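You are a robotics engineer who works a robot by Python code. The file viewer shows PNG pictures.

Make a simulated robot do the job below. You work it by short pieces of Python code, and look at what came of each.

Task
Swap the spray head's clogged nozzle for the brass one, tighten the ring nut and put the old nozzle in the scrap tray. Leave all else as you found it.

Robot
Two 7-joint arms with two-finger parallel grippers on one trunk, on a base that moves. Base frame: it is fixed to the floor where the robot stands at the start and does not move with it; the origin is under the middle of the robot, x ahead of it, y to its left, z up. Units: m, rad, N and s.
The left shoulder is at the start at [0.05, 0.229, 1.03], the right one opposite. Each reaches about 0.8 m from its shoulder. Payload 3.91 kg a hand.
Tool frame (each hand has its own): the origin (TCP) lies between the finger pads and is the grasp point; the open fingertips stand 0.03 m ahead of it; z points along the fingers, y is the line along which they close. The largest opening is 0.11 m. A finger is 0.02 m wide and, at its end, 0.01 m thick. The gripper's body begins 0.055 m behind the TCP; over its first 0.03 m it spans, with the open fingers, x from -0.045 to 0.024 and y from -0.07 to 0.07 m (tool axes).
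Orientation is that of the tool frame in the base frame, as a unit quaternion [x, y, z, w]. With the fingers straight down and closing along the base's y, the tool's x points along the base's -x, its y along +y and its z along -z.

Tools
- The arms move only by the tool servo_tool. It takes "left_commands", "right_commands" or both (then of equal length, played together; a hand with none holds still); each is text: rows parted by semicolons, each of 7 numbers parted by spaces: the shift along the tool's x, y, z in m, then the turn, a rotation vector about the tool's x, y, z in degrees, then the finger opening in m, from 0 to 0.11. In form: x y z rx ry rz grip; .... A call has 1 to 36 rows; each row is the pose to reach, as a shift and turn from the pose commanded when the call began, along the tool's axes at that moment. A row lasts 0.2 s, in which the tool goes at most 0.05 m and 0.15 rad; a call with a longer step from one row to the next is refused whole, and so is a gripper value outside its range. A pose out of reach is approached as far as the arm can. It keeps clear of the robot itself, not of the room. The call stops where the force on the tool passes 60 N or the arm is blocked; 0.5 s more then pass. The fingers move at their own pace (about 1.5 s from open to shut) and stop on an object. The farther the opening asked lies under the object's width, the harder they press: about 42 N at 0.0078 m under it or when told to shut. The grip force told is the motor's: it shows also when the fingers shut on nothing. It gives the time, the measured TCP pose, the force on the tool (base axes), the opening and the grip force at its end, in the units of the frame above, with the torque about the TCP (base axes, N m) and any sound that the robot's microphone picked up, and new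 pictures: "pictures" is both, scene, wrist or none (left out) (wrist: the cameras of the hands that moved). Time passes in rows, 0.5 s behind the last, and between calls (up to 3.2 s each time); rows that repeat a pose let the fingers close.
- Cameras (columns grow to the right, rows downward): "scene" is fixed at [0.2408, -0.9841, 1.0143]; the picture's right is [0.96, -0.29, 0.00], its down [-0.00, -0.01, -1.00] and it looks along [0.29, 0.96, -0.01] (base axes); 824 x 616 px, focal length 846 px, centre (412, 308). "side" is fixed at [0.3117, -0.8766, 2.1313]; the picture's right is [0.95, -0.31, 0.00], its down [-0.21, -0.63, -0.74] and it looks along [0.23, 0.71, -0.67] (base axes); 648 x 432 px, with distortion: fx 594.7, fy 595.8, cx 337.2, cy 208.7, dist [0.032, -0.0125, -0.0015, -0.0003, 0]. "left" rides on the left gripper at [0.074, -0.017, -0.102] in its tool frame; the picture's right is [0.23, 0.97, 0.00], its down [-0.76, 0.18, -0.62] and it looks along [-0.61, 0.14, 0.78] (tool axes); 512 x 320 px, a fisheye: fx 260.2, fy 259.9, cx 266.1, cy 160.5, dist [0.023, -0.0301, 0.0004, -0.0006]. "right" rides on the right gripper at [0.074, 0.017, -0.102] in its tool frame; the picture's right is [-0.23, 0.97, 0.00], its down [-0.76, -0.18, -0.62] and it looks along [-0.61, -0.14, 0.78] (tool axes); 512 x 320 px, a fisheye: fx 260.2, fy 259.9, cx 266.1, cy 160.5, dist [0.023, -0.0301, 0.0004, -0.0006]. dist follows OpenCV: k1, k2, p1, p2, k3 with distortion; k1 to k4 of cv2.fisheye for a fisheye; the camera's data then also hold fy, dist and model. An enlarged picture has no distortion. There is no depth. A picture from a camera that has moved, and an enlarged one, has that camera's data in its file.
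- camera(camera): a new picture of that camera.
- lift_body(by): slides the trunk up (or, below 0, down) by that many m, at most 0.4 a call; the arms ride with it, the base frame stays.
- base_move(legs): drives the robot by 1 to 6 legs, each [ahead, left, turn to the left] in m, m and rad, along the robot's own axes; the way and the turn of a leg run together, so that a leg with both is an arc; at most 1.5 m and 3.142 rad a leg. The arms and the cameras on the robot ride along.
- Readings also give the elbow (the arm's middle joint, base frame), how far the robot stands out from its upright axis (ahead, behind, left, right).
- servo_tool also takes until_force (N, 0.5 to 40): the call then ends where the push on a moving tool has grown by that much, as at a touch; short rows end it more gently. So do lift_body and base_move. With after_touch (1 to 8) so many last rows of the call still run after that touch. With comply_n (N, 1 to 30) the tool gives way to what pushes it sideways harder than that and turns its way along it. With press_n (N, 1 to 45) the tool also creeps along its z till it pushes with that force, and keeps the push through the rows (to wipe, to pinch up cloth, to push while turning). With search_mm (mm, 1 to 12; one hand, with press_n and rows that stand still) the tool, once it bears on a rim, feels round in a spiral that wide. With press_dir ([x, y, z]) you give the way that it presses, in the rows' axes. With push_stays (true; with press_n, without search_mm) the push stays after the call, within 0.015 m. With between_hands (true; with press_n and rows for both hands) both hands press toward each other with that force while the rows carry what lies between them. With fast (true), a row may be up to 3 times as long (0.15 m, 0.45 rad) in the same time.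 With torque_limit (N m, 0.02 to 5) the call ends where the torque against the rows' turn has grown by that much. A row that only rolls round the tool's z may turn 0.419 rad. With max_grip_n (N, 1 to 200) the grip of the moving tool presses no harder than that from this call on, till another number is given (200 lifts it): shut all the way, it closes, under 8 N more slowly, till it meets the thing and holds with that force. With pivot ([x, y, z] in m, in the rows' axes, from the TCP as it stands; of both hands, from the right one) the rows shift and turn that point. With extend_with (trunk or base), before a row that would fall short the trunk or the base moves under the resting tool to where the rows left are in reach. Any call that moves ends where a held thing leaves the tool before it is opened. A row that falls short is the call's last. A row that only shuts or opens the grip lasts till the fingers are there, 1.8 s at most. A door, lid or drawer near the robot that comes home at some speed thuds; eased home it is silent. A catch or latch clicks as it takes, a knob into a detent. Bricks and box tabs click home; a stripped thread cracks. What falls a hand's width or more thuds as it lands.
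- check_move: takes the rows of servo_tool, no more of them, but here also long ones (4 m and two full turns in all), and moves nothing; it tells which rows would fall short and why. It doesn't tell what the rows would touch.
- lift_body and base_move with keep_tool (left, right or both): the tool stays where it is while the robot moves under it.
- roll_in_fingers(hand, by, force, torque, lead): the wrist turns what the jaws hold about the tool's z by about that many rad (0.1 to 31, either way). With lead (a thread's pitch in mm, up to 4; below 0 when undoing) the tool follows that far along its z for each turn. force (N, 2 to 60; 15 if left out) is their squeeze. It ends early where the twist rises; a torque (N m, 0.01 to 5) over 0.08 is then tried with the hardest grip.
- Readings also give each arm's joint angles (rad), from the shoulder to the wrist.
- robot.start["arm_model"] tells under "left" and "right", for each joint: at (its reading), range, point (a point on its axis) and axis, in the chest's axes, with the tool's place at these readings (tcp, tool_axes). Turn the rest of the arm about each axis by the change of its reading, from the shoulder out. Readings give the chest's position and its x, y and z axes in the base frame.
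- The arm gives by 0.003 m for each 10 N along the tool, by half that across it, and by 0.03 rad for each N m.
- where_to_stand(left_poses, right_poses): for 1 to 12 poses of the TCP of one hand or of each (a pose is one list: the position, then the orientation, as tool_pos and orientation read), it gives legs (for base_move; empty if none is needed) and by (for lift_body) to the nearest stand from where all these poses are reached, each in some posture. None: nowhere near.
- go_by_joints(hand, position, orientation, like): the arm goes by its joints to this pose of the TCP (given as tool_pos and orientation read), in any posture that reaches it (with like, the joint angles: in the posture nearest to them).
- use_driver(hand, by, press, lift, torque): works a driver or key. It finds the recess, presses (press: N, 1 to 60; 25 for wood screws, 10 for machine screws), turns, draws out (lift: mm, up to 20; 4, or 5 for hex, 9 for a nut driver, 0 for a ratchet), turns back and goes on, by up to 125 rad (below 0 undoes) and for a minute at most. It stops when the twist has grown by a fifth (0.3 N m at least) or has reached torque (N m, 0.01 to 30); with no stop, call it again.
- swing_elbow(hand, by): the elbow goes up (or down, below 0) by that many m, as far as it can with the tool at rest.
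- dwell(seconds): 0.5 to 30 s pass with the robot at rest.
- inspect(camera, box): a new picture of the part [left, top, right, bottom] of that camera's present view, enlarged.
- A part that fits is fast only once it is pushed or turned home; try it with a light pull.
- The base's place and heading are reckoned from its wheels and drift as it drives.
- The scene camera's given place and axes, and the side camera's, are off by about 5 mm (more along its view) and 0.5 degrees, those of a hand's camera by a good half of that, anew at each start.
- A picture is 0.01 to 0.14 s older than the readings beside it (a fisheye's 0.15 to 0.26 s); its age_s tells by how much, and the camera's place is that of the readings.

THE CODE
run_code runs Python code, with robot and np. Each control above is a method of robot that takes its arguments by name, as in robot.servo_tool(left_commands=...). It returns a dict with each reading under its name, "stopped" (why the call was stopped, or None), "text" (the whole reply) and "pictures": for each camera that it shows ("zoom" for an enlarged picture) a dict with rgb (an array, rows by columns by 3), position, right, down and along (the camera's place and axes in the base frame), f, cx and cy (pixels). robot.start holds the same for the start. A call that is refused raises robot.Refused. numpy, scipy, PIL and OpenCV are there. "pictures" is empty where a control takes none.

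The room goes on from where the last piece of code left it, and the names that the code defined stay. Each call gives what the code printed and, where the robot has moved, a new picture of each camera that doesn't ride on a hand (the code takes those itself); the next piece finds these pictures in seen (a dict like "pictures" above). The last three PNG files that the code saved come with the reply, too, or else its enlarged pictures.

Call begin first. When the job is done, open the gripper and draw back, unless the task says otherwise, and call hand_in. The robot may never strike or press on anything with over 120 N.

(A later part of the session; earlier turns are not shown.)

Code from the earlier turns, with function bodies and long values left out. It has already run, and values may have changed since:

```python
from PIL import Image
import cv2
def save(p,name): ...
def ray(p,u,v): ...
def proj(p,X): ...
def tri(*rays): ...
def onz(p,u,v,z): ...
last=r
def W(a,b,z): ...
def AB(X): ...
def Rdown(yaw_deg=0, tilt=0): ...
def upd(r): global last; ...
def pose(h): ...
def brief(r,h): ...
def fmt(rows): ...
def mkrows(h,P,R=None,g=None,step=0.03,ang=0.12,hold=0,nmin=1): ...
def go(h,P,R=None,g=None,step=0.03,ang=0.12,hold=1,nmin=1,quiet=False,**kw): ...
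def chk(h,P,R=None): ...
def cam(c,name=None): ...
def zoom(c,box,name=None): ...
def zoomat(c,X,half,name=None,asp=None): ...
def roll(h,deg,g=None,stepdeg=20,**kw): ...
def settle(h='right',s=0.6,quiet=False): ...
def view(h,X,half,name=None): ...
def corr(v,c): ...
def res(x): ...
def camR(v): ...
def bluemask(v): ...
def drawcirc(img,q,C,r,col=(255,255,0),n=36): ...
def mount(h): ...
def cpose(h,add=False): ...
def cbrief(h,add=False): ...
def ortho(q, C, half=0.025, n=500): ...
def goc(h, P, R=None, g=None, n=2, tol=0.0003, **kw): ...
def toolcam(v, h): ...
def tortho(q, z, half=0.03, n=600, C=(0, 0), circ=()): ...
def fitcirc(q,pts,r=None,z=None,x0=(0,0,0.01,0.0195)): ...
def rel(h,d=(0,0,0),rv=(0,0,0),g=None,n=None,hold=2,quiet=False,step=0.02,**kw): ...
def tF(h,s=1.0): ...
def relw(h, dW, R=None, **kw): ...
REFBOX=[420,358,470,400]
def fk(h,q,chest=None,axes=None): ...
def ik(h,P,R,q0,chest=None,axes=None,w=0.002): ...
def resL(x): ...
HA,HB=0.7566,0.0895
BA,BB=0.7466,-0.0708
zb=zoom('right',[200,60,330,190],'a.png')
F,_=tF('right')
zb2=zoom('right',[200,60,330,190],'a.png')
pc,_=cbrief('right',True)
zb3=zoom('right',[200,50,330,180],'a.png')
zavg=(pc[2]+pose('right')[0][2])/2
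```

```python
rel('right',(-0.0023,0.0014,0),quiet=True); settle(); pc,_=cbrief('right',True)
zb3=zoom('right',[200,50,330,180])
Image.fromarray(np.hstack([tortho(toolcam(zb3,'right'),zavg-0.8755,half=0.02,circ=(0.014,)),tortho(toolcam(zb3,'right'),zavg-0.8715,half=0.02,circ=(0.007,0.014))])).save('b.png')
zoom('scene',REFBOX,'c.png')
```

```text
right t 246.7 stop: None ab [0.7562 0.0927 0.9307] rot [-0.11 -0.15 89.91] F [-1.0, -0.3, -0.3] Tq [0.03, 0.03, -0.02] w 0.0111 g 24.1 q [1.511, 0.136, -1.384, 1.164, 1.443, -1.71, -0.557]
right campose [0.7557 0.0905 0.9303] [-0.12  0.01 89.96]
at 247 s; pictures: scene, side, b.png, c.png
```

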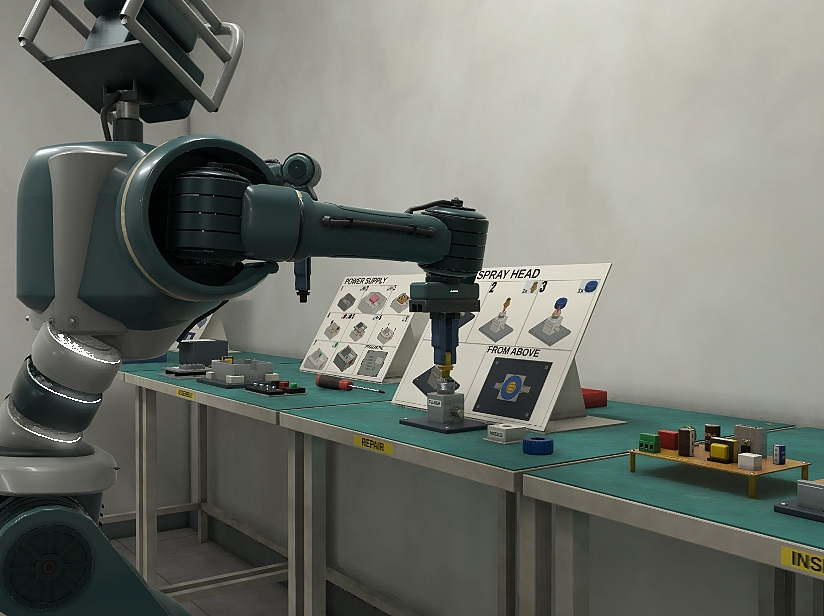

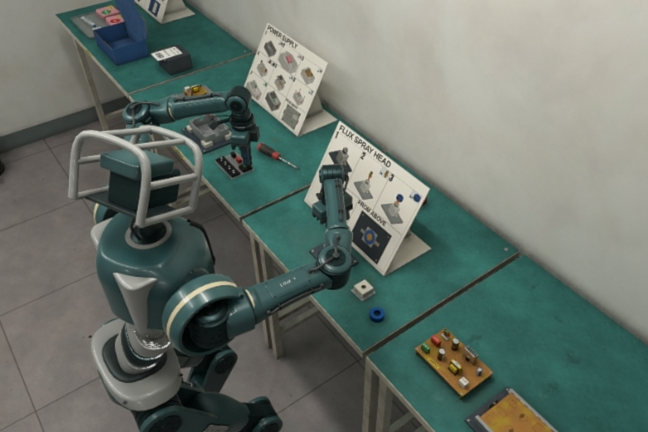

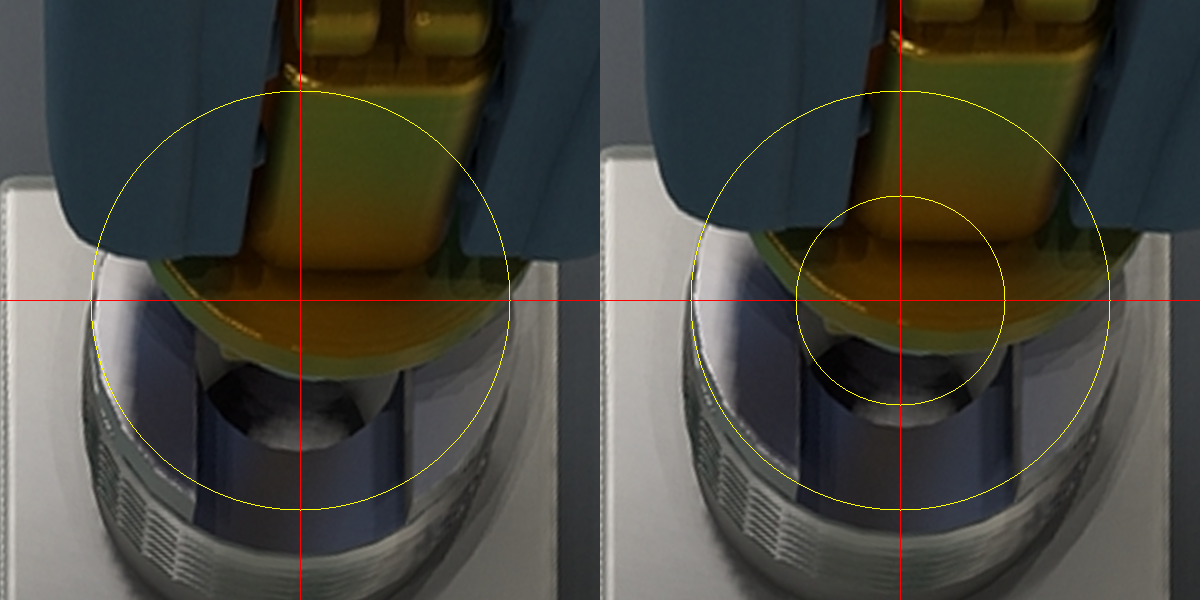

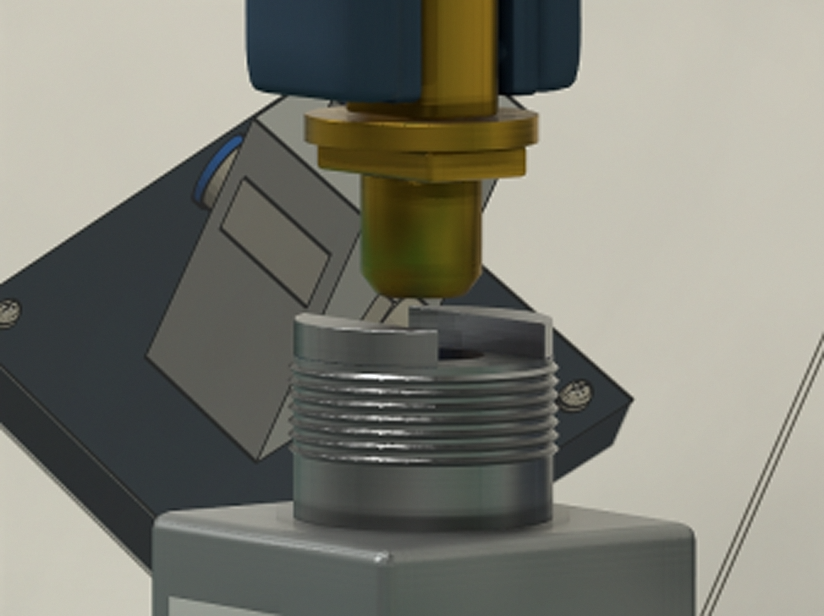

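```python
r=rel('right',(0.0002,0,0.013),n=13,hold=0,until_force=5); tF('right')
zoom('scene',REFBOX,'a.png')
if not r['stopped']:
    r=rel('right',(0,0,0.009),n=18,hold=0,until_force=5); tF('right')
    zoom('scene',REFBOX,'b.png')
```

```text
right t 249.8 stop: None ab [0.7573 0.0913 0.9168] rot [-0.11 -0.15 89.91] F [-1.1, -0.8, -0.3] Tq [-0.04, -0.01, -0.01] w 0.0111 g 24.6 q [1.489, 0.138, -1.393, 1.166, 1.428, -1.691, -0.557]
   > right joints allow a turn about the tool's z of: [3.491, -2.443]
   toolF [ 0.6  -0.22  0.6 ] toolTq [ 0.009 -0.029 -0.05 ] w 0.0111 g 24.4
right t 254.6 stop: None ab [0.7568 0.0913 0.911 ] rot [-0.11 -0.15 89.91] F [0.2, 0.2, 4.1] Tq [-0.08, 0.01, 0.03] w 0.0111 g 24.3 q [1.477, 0.138, -1.396, 1.166, 1.419, -1.682, -0.559]
   > right joints allow a turn about the tool's z of: [3.665, -2.443]
   toolF [ 0.79  0.14 -5.2 ] toolTq [-0.057  0.044  0.01 ] w 0.0111 g 24.2
at 256 s; pictures: scene, side, a.png, b.png
```

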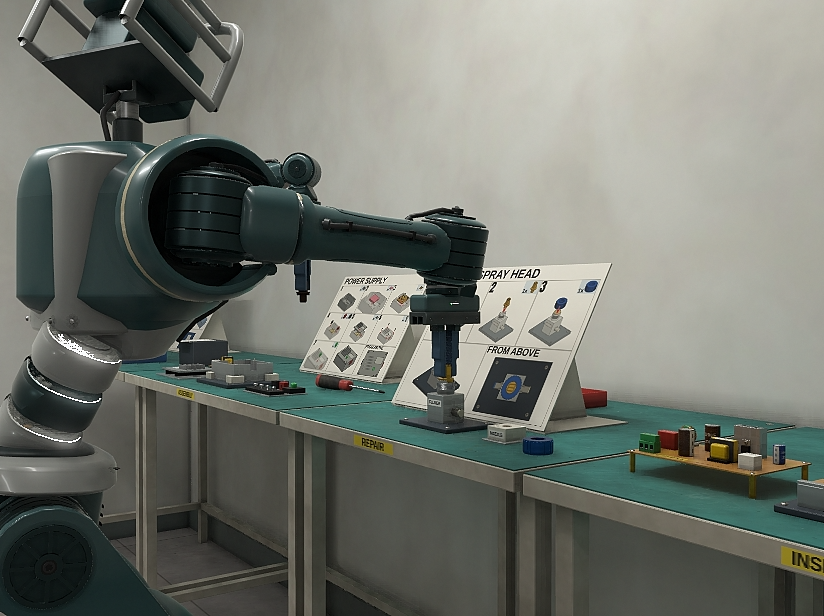

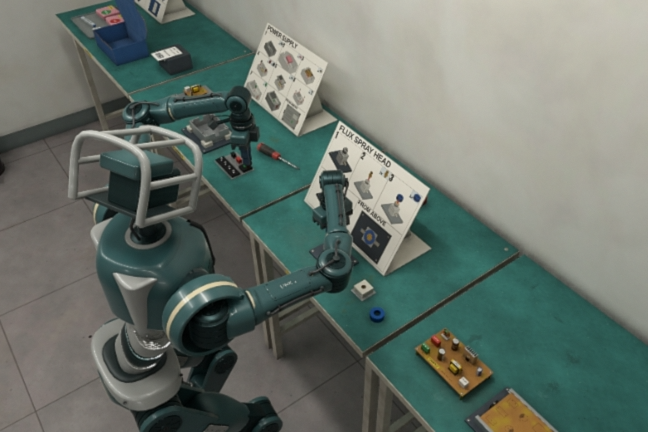

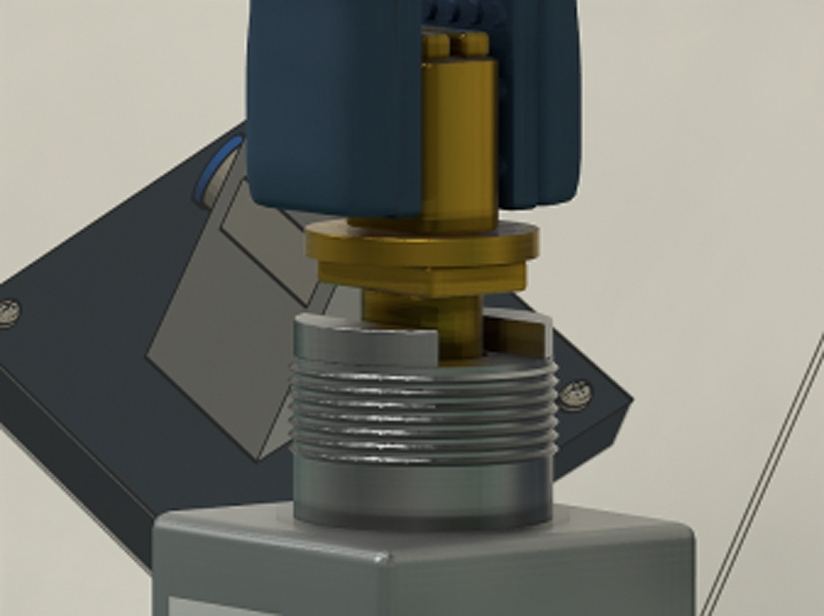

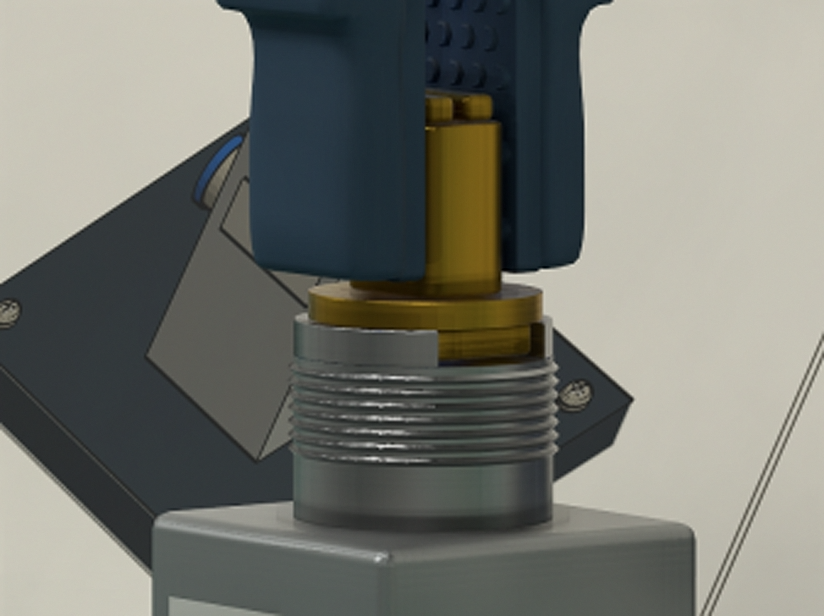

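```python
rel('right',(0,0,-0.001),quiet=True)
rel('right',g=0.03,quiet=True,hold=3)
rel('right',(0,0,-0.05),quiet=True,step=0.012)
zoom('scene',REFBOX,'a.png')
NA,NB=0.7204,-0.1646
go('right',W(NA,NB,0.95),Rdown(0),g=0.056,quiet=True); settle(quiet=True)
go('right',W(NA,NB,0.865),Rdown(0),quiet=True); settle(quiet=True)
go('right',W(NA,NB,0.834),Rdown(0),step=0.006,quiet=True,until_force=3); settle(); pc,_=cbrief('right',True)
zavg=(pc[2]+pose('right')[0][2])/2
zn=zoom('right',[200,70,330,200])
Image.fromarray(tortho(toolcam(zn,'right'),zavg-0.819,circ=(0.0195,0.01))).save('b.png')
zoomat('scene',W(NA,NB,0.82),45,'c.png')
```

```text
right t 267.1 stop: None ab [ 0.7179 -0.1621  0.8354] rot [ 0.04 -0.23 -0.33] F [0.9, -0.2, -0.6] Tq [-0.01, 0.01, 0.0] w 0.0562 g 0.1 q [1.237, 0.853, -1.33, 1.607, 1.351, -1.564, 0.733]
right campose [ 0.7186 -0.1648  0.8344] [ 0.06 -0.24 -0.28]
at 267 s; pictures: scene, side, a.png, b.png, c.png
```

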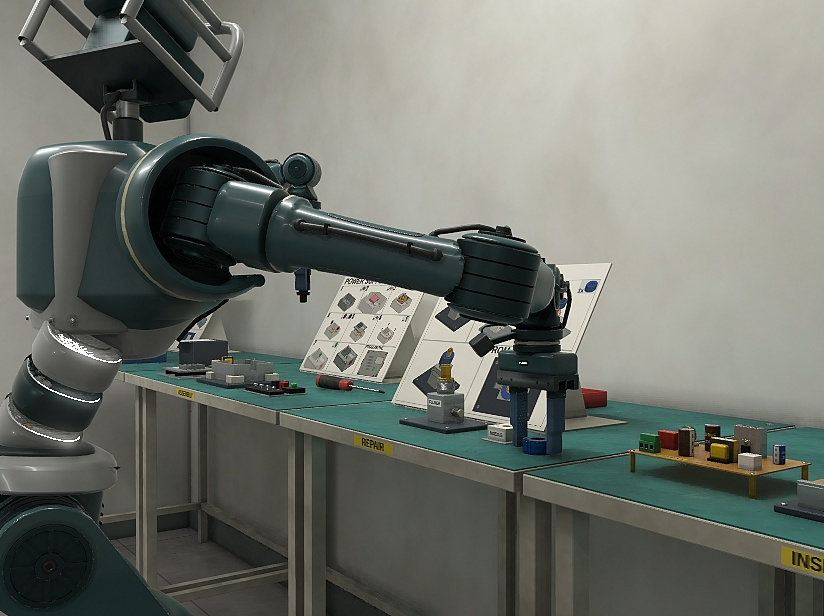

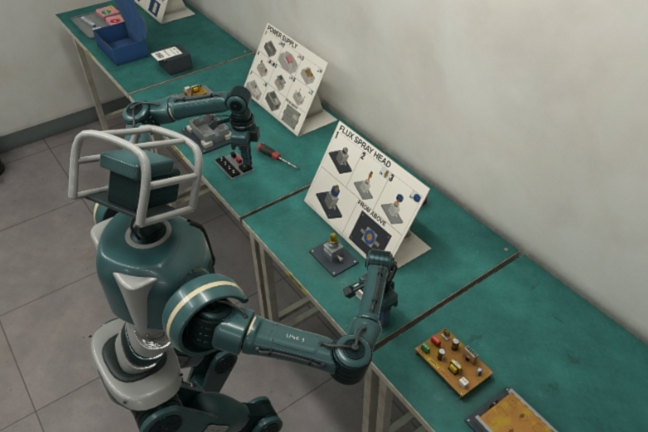

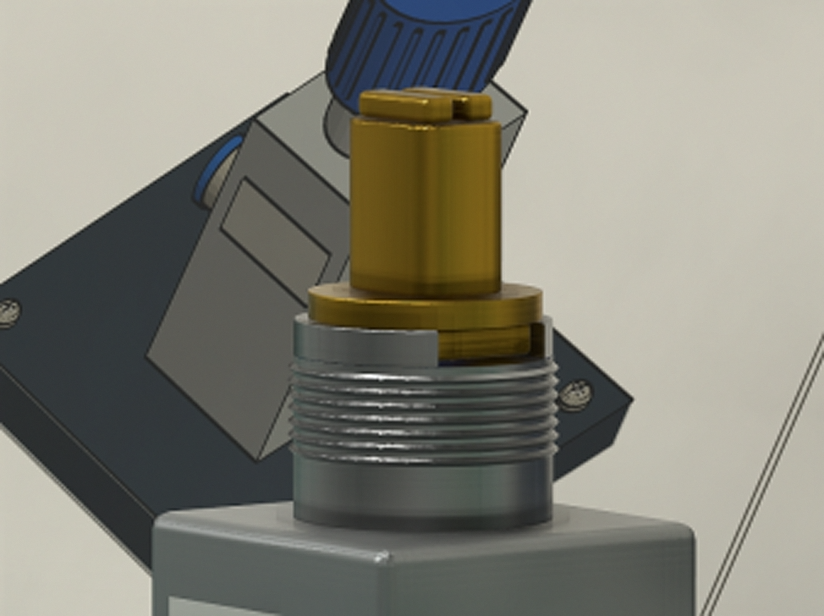

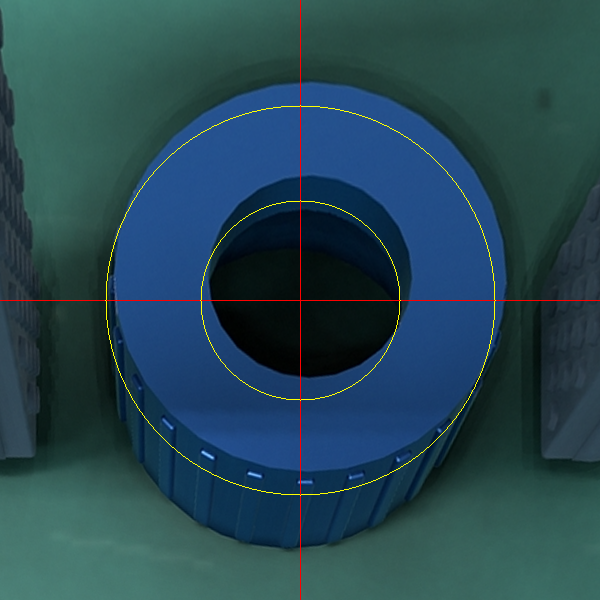

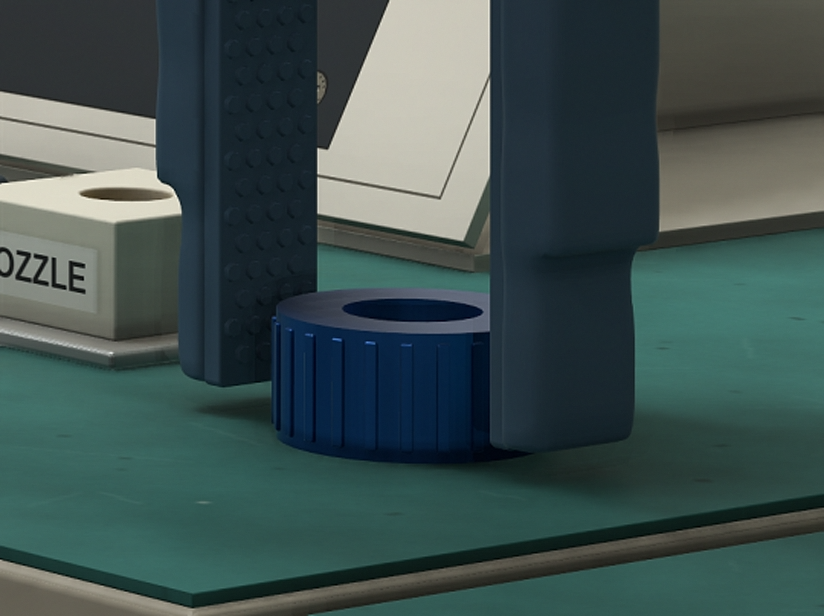

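```python
rel('right',(-0.0021,-0.001,0.003),g=0.048,quiet=True,n=3,until_force=3)
rel('right',g=0.0,max_grip_n=25,hold=4); F,_=tF('right')
rel('right',(0,0,-0.03),n=4,quiet=True); settle()
zn=zoom('right',[200,70,330,200],'a.png')
def nutfit(z_,h='right'):
    q=toolcam(z_,h); return q
Image.fromarray(tortho(toolcam(zn,'right'),0.0125,circ=(0.0195,0.01))).save('b.png')
zoomat('scene',W(NA,NB,0.84),45,'c.png')
```

```text
right t 270.1 stop: None ab [ 0.7198 -0.1661  0.8306] rot [-0.08 -0.24 -0.33] F [1.1, 0.3, 0.0] Tq [0.0, 0.03, -0.03] w 0.0381 g 24.0 q [1.234, 0.85, -1.33, 1.595, 1.347, -1.559, 0.724]
   > right joints allow a turn about the tool's z of: [2.269, -3.665]
   toolF [ 0.66 -0.42  0.1 ] toolTq [ 0.041  0.035 -0.01 ] w 0.0381 g 24.5
right t 273.0 stop: None ab [ 0.7207 -0.1649  0.8618] rot [ 0.04 -0.23 -0.33] F [0.2, -0.2, 0.6] Tq [-0.01, 0.02, -0.01] w 0.0381 g 24.5 q [1.288, 0.859, -1.321, 1.614, 1.386, -1.609, 0.733]
at 273 s; pictures: scene, side, a.png, b.png, c.png
```

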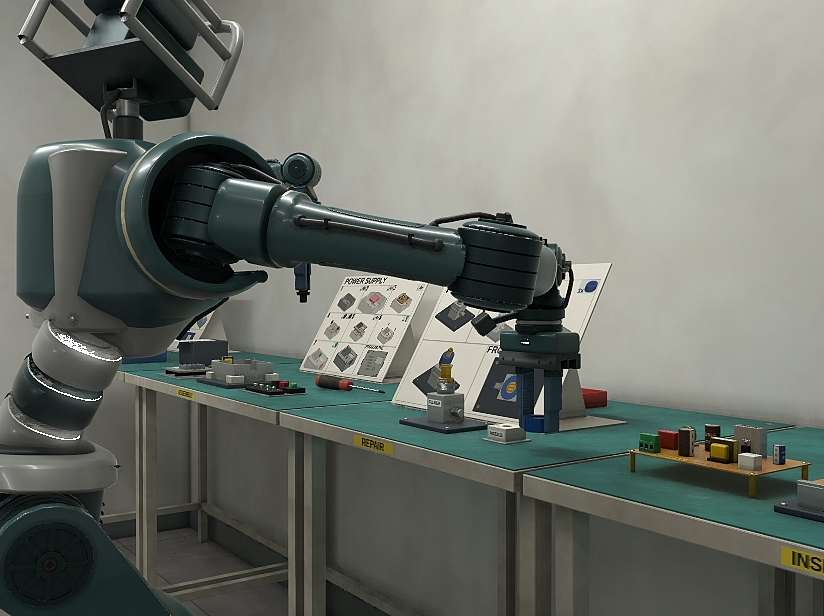

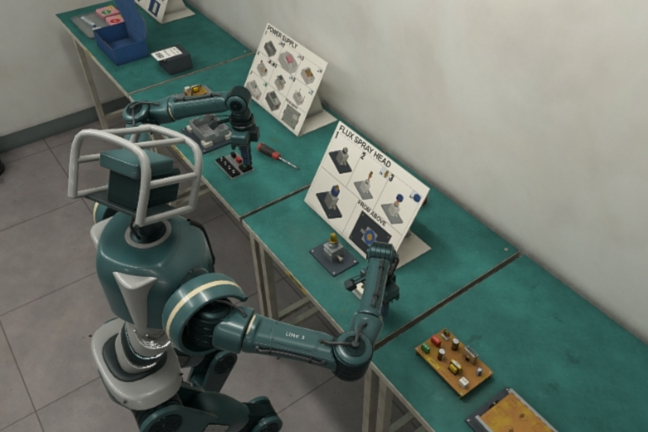

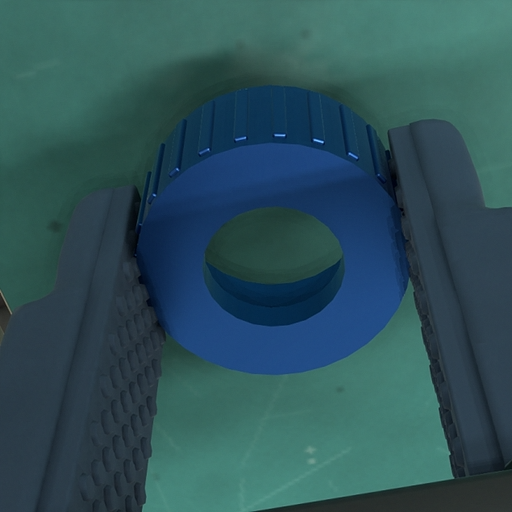

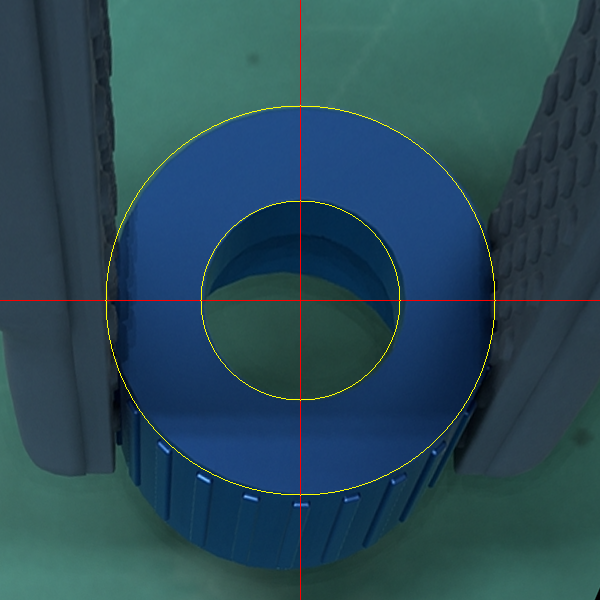

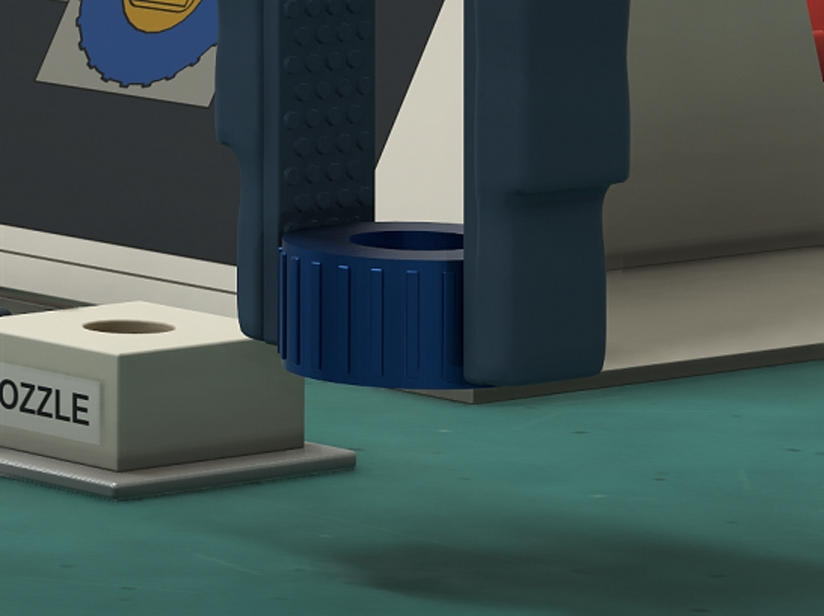

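```python
HA,HB=0.7565,0.0897
go('right',W(NA,NB,0.96),quiet=True)
go('right',W(HA,HB,0.965),Rdown(90),quiet=True); settle(quiet=True)
go('right',W(HA,HB,0.938),Rdown(90),step=0.007,quiet=True,until_force=3); settle(); pc,_=cbrief('right',True)
def headview(dz=0):
    pc,_=cpose('right'); zavg=(pc[2]+pose('right')[0][2])/2
    z_=zoom('right',[190,20,340,170],'a.png')
    im=tortho(toolcam(z_,'right'),zavg-0.8535,half=0.03,circ=(0.014,))
    cv2.rectangle(im,(100,100),(500,500),(0,255,0),1)
    Image.fromarray(np.hstack([im,tortho(toolcam(z_,'right'),zavg-0.8785,half=0.03,circ=(0.0127,))])).save('b.png')
headview()
zoom('scene',[415,335,475,395],'c.png')
```

```text
right t 280.8 stop: None ab [0.7554 0.0886 0.9389] rot [-0.56  0.3  90.  ] F [0.1, 0.3, 0.3] Tq [0.0, 0.0, -0.01] w 0.0381 g 24.5 q [1.504, 0.138, -1.368, 1.168, 1.429, -1.731, -0.56]
right campose [0.7551 0.0885 0.9403] [-0.45  0.31 89.99]
at 281 s; pictures: scene, side, a.png, b.png, c.png
```

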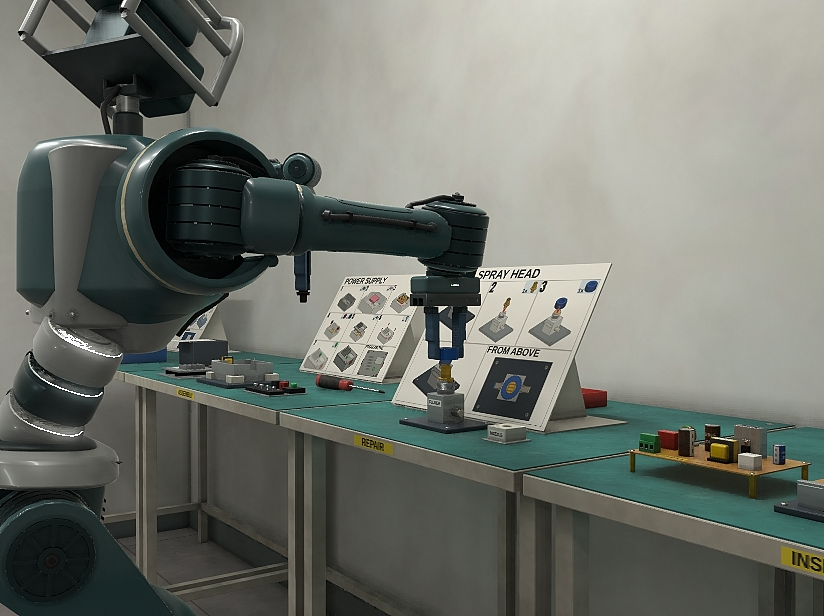

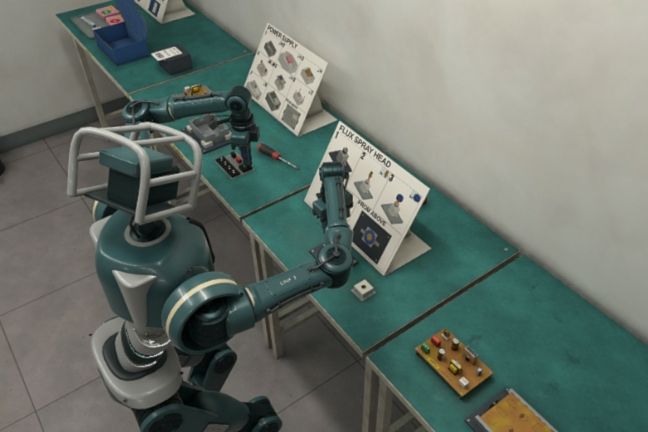

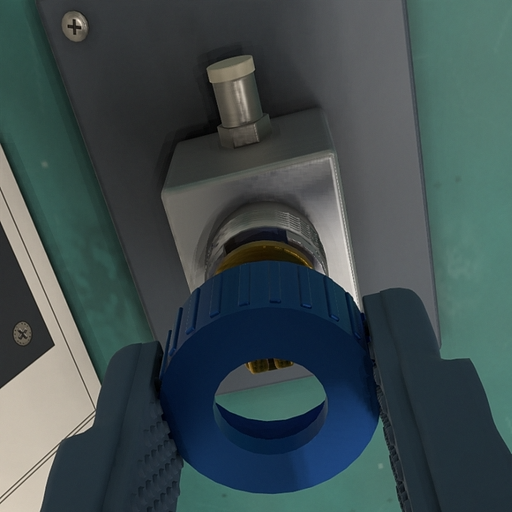

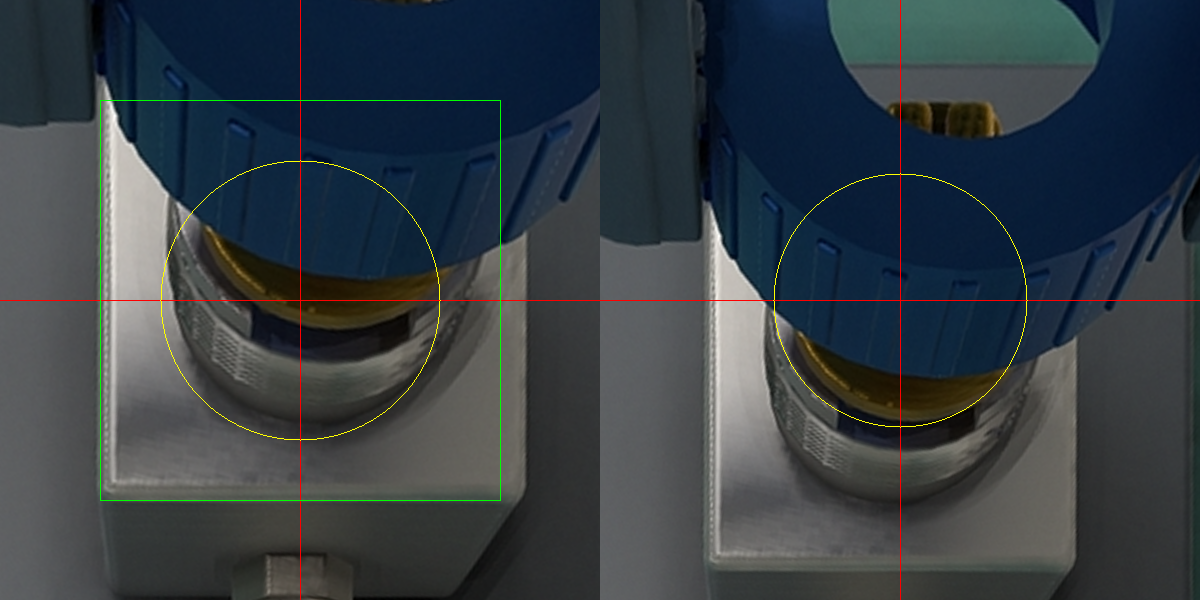

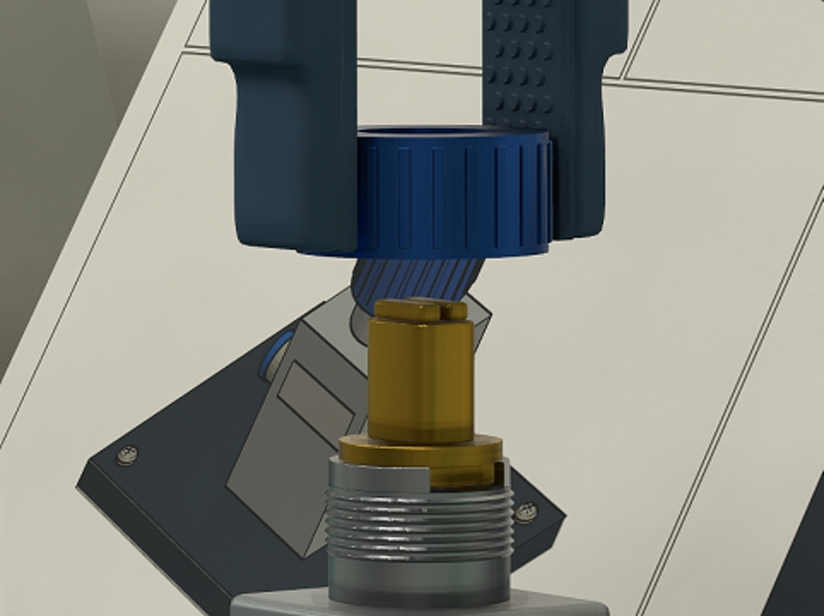

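```python
relw('right',W(0.0006,0.0012,0),Rdown(90),quiet=True); settle(quiet=True)
rel('right',(0,0,0.022),n=11,hold=1,until_force=3); settle(quiet=True); cbrief('right',True)
headview()
zoom('scene',[415,340,475,400],'c.png')
```

```text
right t 284.7 stop: None ab [0.7561 0.0913 0.9172] rot [ 0.25  0.04 90.  ] F [0.8, 0.3, 0.4] Tq [0.0, 0.01, 0.02] w 0.0381 g 24.4 q [1.464, 0.138, -1.377, 1.164, 1.407, -1.691, -0.565]
   > right joints allow a turn about the tool's z of: [3.665, -2.443]
right campose [0.7569 0.0906 0.917 ] [ 0.33  0.15 89.98]
at 285 s; pictures: scene, side, a.png, b.png, c.png
```

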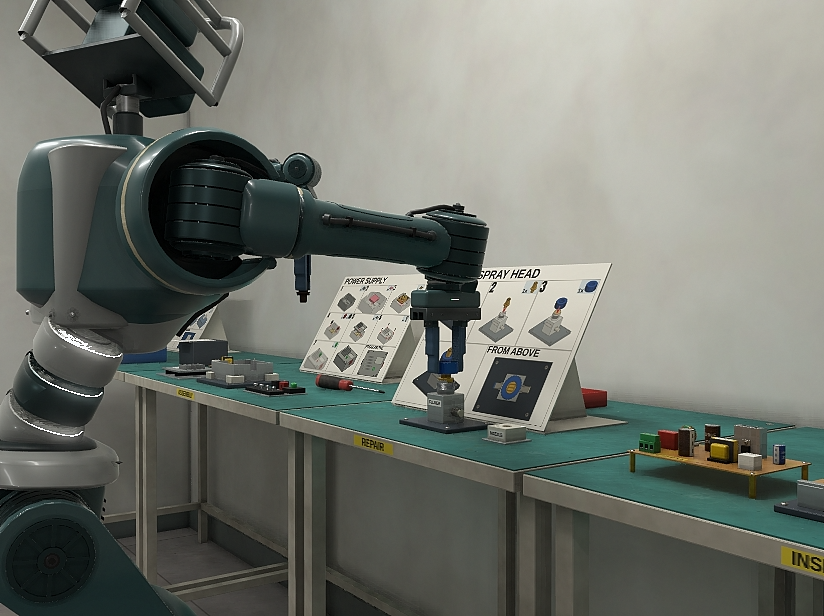

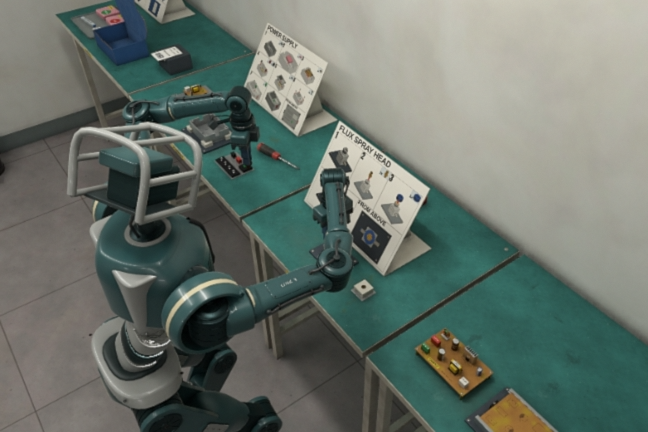

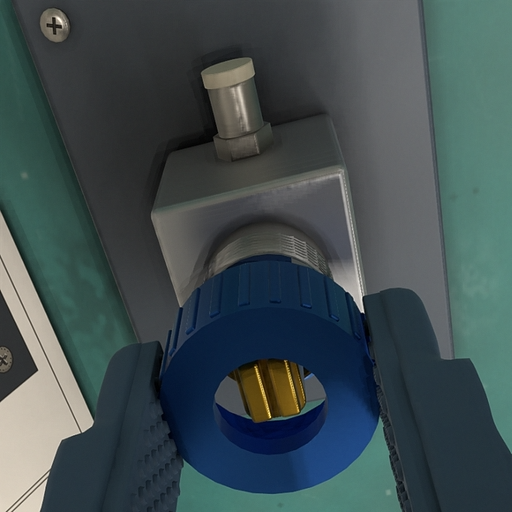

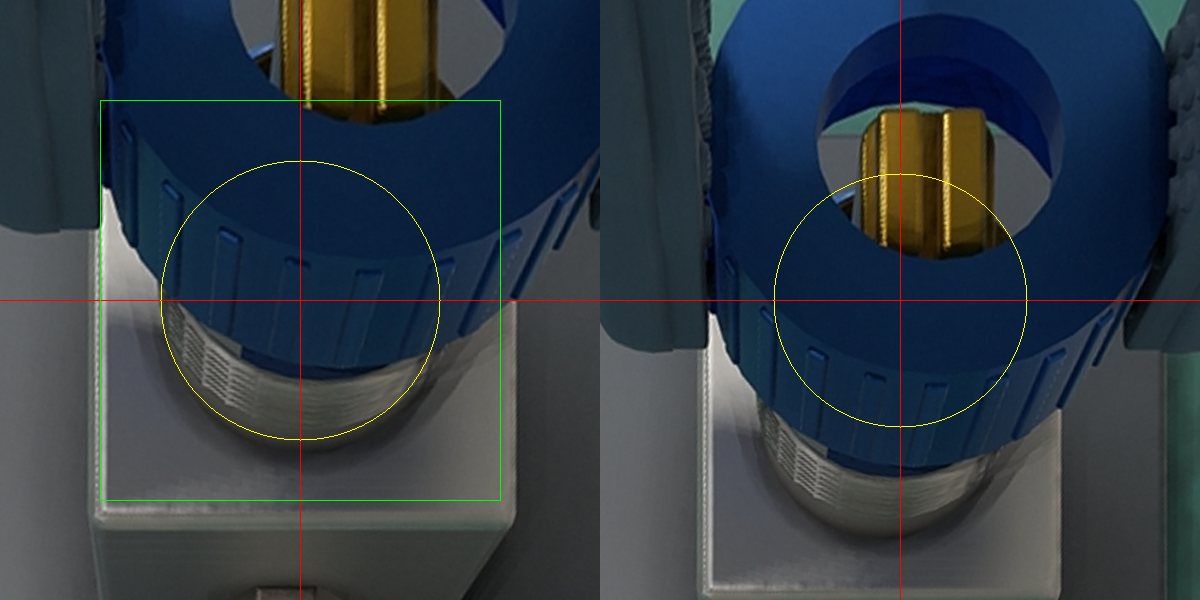

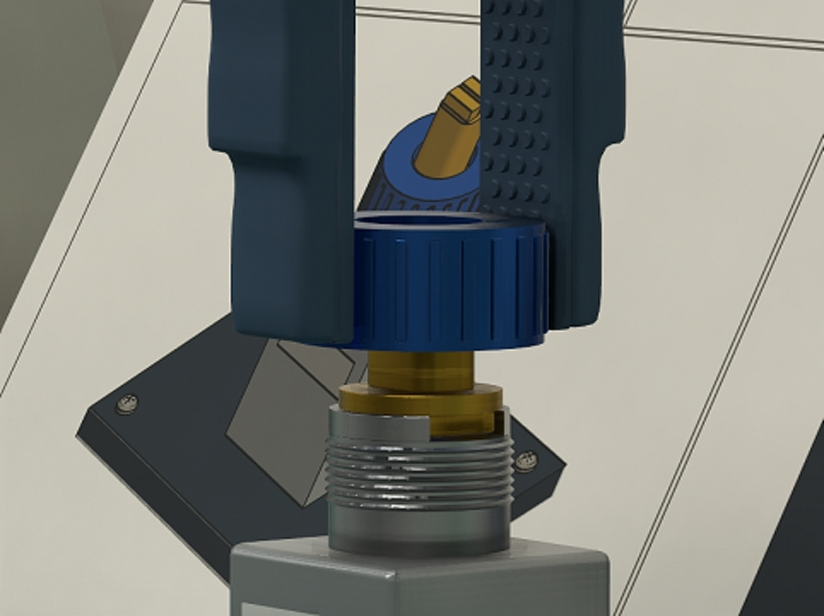

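```python
rel('right',(0.0006,-0.0001,0),quiet=True)
r=rel('right',(0,0,0.02),n=25,hold=0,until_force=3); tF('right'); cbrief('right',True)
zoom('scene',[415,340,475,400],'c.png')
zoom('right',[200,70,330,200],'a.png')
```

```text
right t 291.6 stop: stopped in row 25 (right hand): the force on the tool changed by as much as was asked; the commanded pose now lies on the row's line, as far along as the tool got ab [0.7576 0.0895 0.9003] rot [ 0.25  0.04 90.  ] F [-0.1, 0.8, -0.3] Tq [0.03, -0.04, 0.06] w 0.0381 g 24.7 q [1.435, 0.143, -1.388, 1.168, 1.386, -1.667, -0.567]
   > right joints allow a turn about the tool's z of: [3.665, -2.443]
   > stopped in row 25 (right hand): the force on the tool changed by as much as was asked; the commanded pose now lies on the row's line, as far along as the tool got
   toolF [-0.03  0.1  -0.1 ] toolTq [0.01  0.035 0.01 ] w 0.0381 g 24.0
right campose [0.7558 0.0896 0.9012] [ 0.26  0.04 89.97]
at 293 s; pictures: scene, side, c.png, a.png
```

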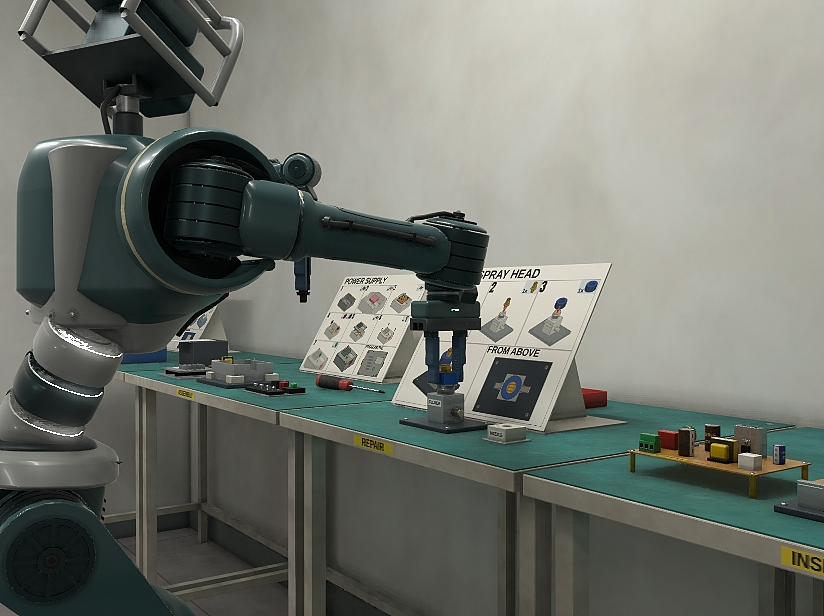

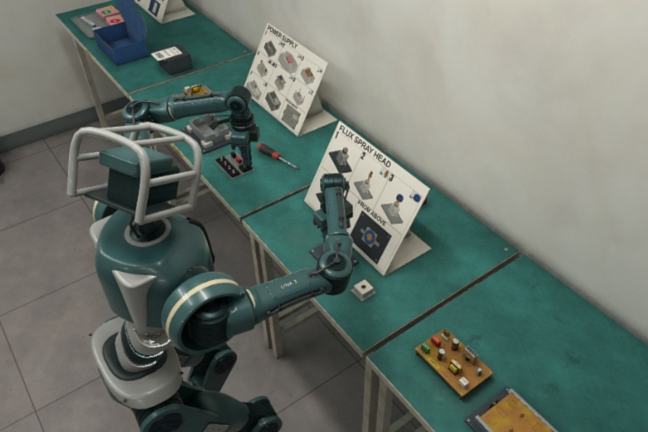

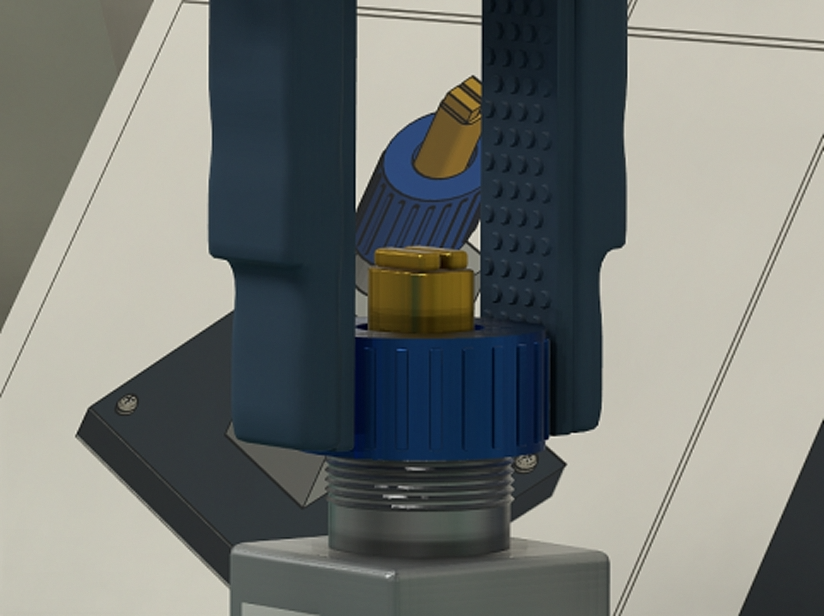

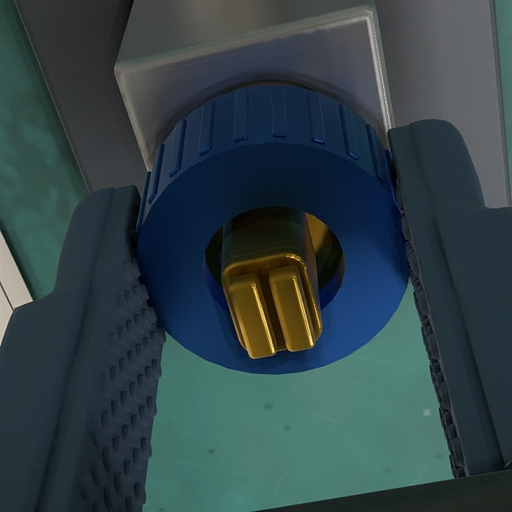

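```python
rel('right',(0,0,0.0012),quiet=True); tF('right',0.5)
r=rel('right',rv=(0,0,-85),quiet=True,hold=1,torque_limit=0.2); tF('right',0.5); print(r['text'] if 'sound' in r['text'] else '')
tot=0
for dg in [60,60,60,60]:
    r=rel('right',(0,0,0.0015*dg/360),rv=(0,0,dg),quiet=True,hold=1,torque_limit=0.2); tot+=dg
    print(tot,r['right_torque'],r['right_wrist_force'],r['right_joint angles'][6],r['right_tool_pos'][2], 'sound' in r['text'])
    if r['stopped']: break
tF('right'); brief(last,'right')
zoom('scene',[415,340,475,400],'c.png')
zoom('right',[200,70,330,200],'a.png')
```

```text
toolF [ 0.72 -0.91 -1.9 ] toolTq [0.006 0.013 0.   ] w 0.0381 g 25.1
right t 294.6 stop: stopped in row 2 (right hand): the torque grew by the amount asked; the commanded pose is now the measured one ab [0.7576 0.0894 0.8999] rot [ 0.27 -0.09 92.96] F [0.2, -0.6, 0.1] Tq [-0.02, -0.06, 0.05] w 0.039 g 23.4 q [1.429, 0.145, -1.379, 1.173, 1.379, -1.669, -0.616]
   > right joints allow a turn about the tool's z of: [3.665, -2.269]
   > stopped in row 2 (right hand): the torque grew by the amount asked; the commanded pose is now the measured one
   toolF [ 0.41 -0.49  0.6 ] toolTq [ 0.121 -0.007 -0.021] w 0.039 g 23.6

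60 [0.01, -0.01, 0.07] [0.7, 0.8, -0.5] 0.421 0.901 False
120 [0.0, -0.02, 0.02] [0.6, -0.9, -0.9] 1.457 0.9008 False
180 [-0.04, -0.01, 0.03] [0.3, 0.3, 0.1] 2.482 0.9006 False
240 [0.01, 0.01, -0.03] [-2.2, 1.5, -1.9] 3.016 0.8993 False
   toolF [-0.23 -2.95  2.12] toolTq [-0.065  0.051  0.06 ] w 0.0381 g 24.4
right t 304.6 stop: None ab [0.7575 0.0891 0.8993] rot [  -0.36    0.38 -132.47] F [-2.8, 1.0, -2.1] Tq [0.02, -0.08, -0.06] w 0.0381 g 24.4 q [2.059, -0.134, -2.559, 1.164, 2.615, -1.018, 3.016]
at 305 s; pictures: scene, side, c.png, a.png
```

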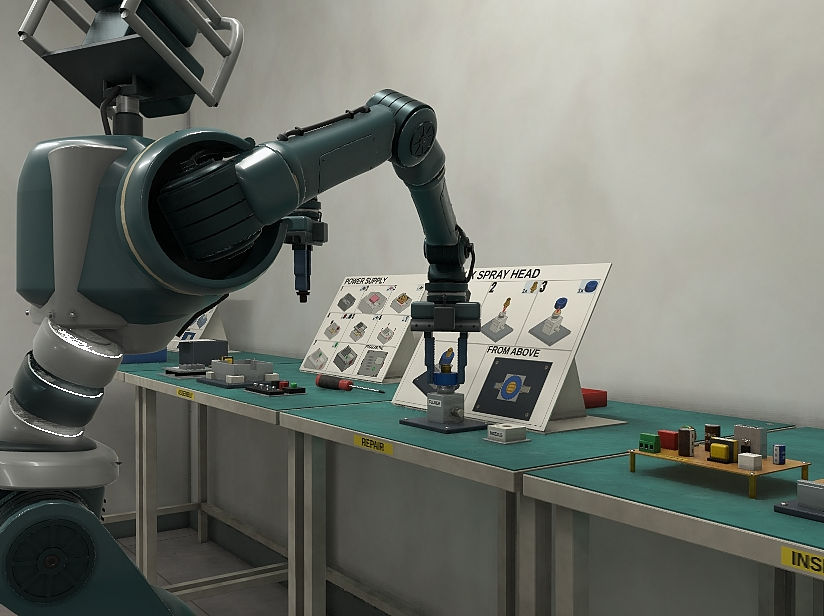

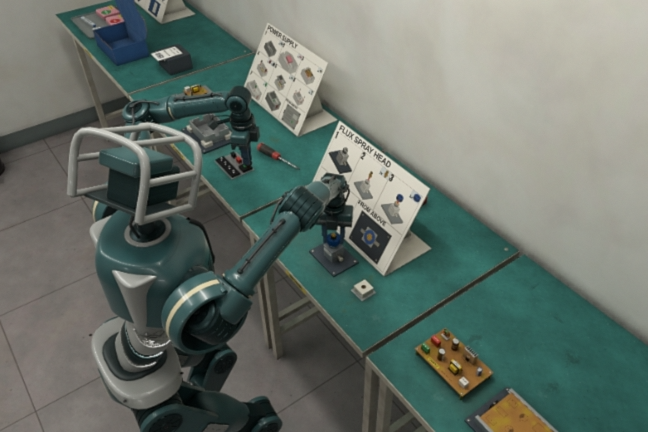

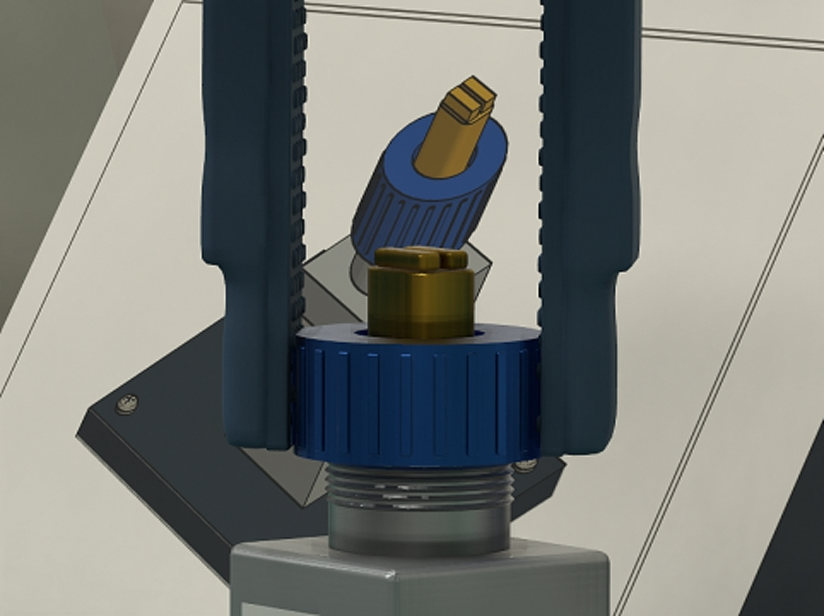

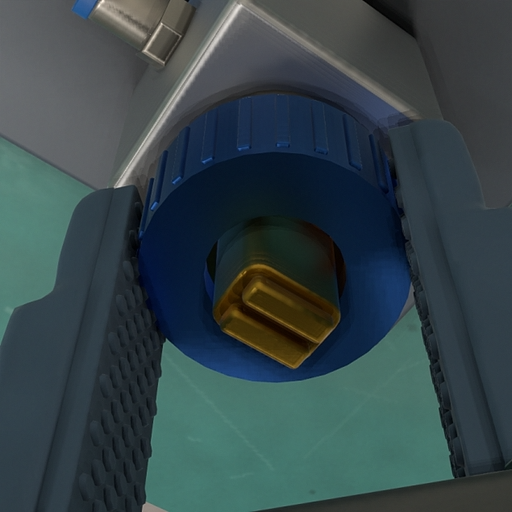

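```python
rel('right',g=0.052,quiet=True,hold=3)
roll('right',-132)
relw('right',(0,0,-0.002),Rdown(0),quiet=True); r=settle(); print(r['right_elbow'])
pc,_=cbrief('right',True); zavg=(pc[2]+pose('right')[0][2])/2
zn=zoom('right',[200,70,330,200])
Image.fromarray(tortho(toolcam(zn,'right'),zavg-0.8876,circ=(0.0195,0.01))).save('b.png')
zoom('scene',[415,340,475,400],'c.png')
```

```text
right t 307.8 stop: None ab [0.7576 0.0892 0.9005] rot [ 0.   0.7 -0.2] F [-0.1, 0.6, -0.1] Tq [-0.01, 0.02, -0.04] w 0.0522 g 0.1 q [1.792, 0.091, -2.011, 1.152, 1.967, -1.297, 0.956]
   > right joints allow a turn about the tool's z of: [2.269, -4.014]
right t 309.1 stop: None ab [0.7572 0.0892 0.8994] rot [ 0.32  0.17 -0.33] F [-0.1, 0.1, 0.4] Tq [0.01, 0.0, 0.0] w 0.0522 g 0.0 q [1.792, 0.098, -2.014, 1.168, 1.955, -1.279, 0.97]
[0.5945, 0.0479, 1.1643]
right campose [0.7571 0.0871 0.8981] [ 0.38  0.11 -0.28]
at 309 s; pictures: scene, side, b.png, c.png
```

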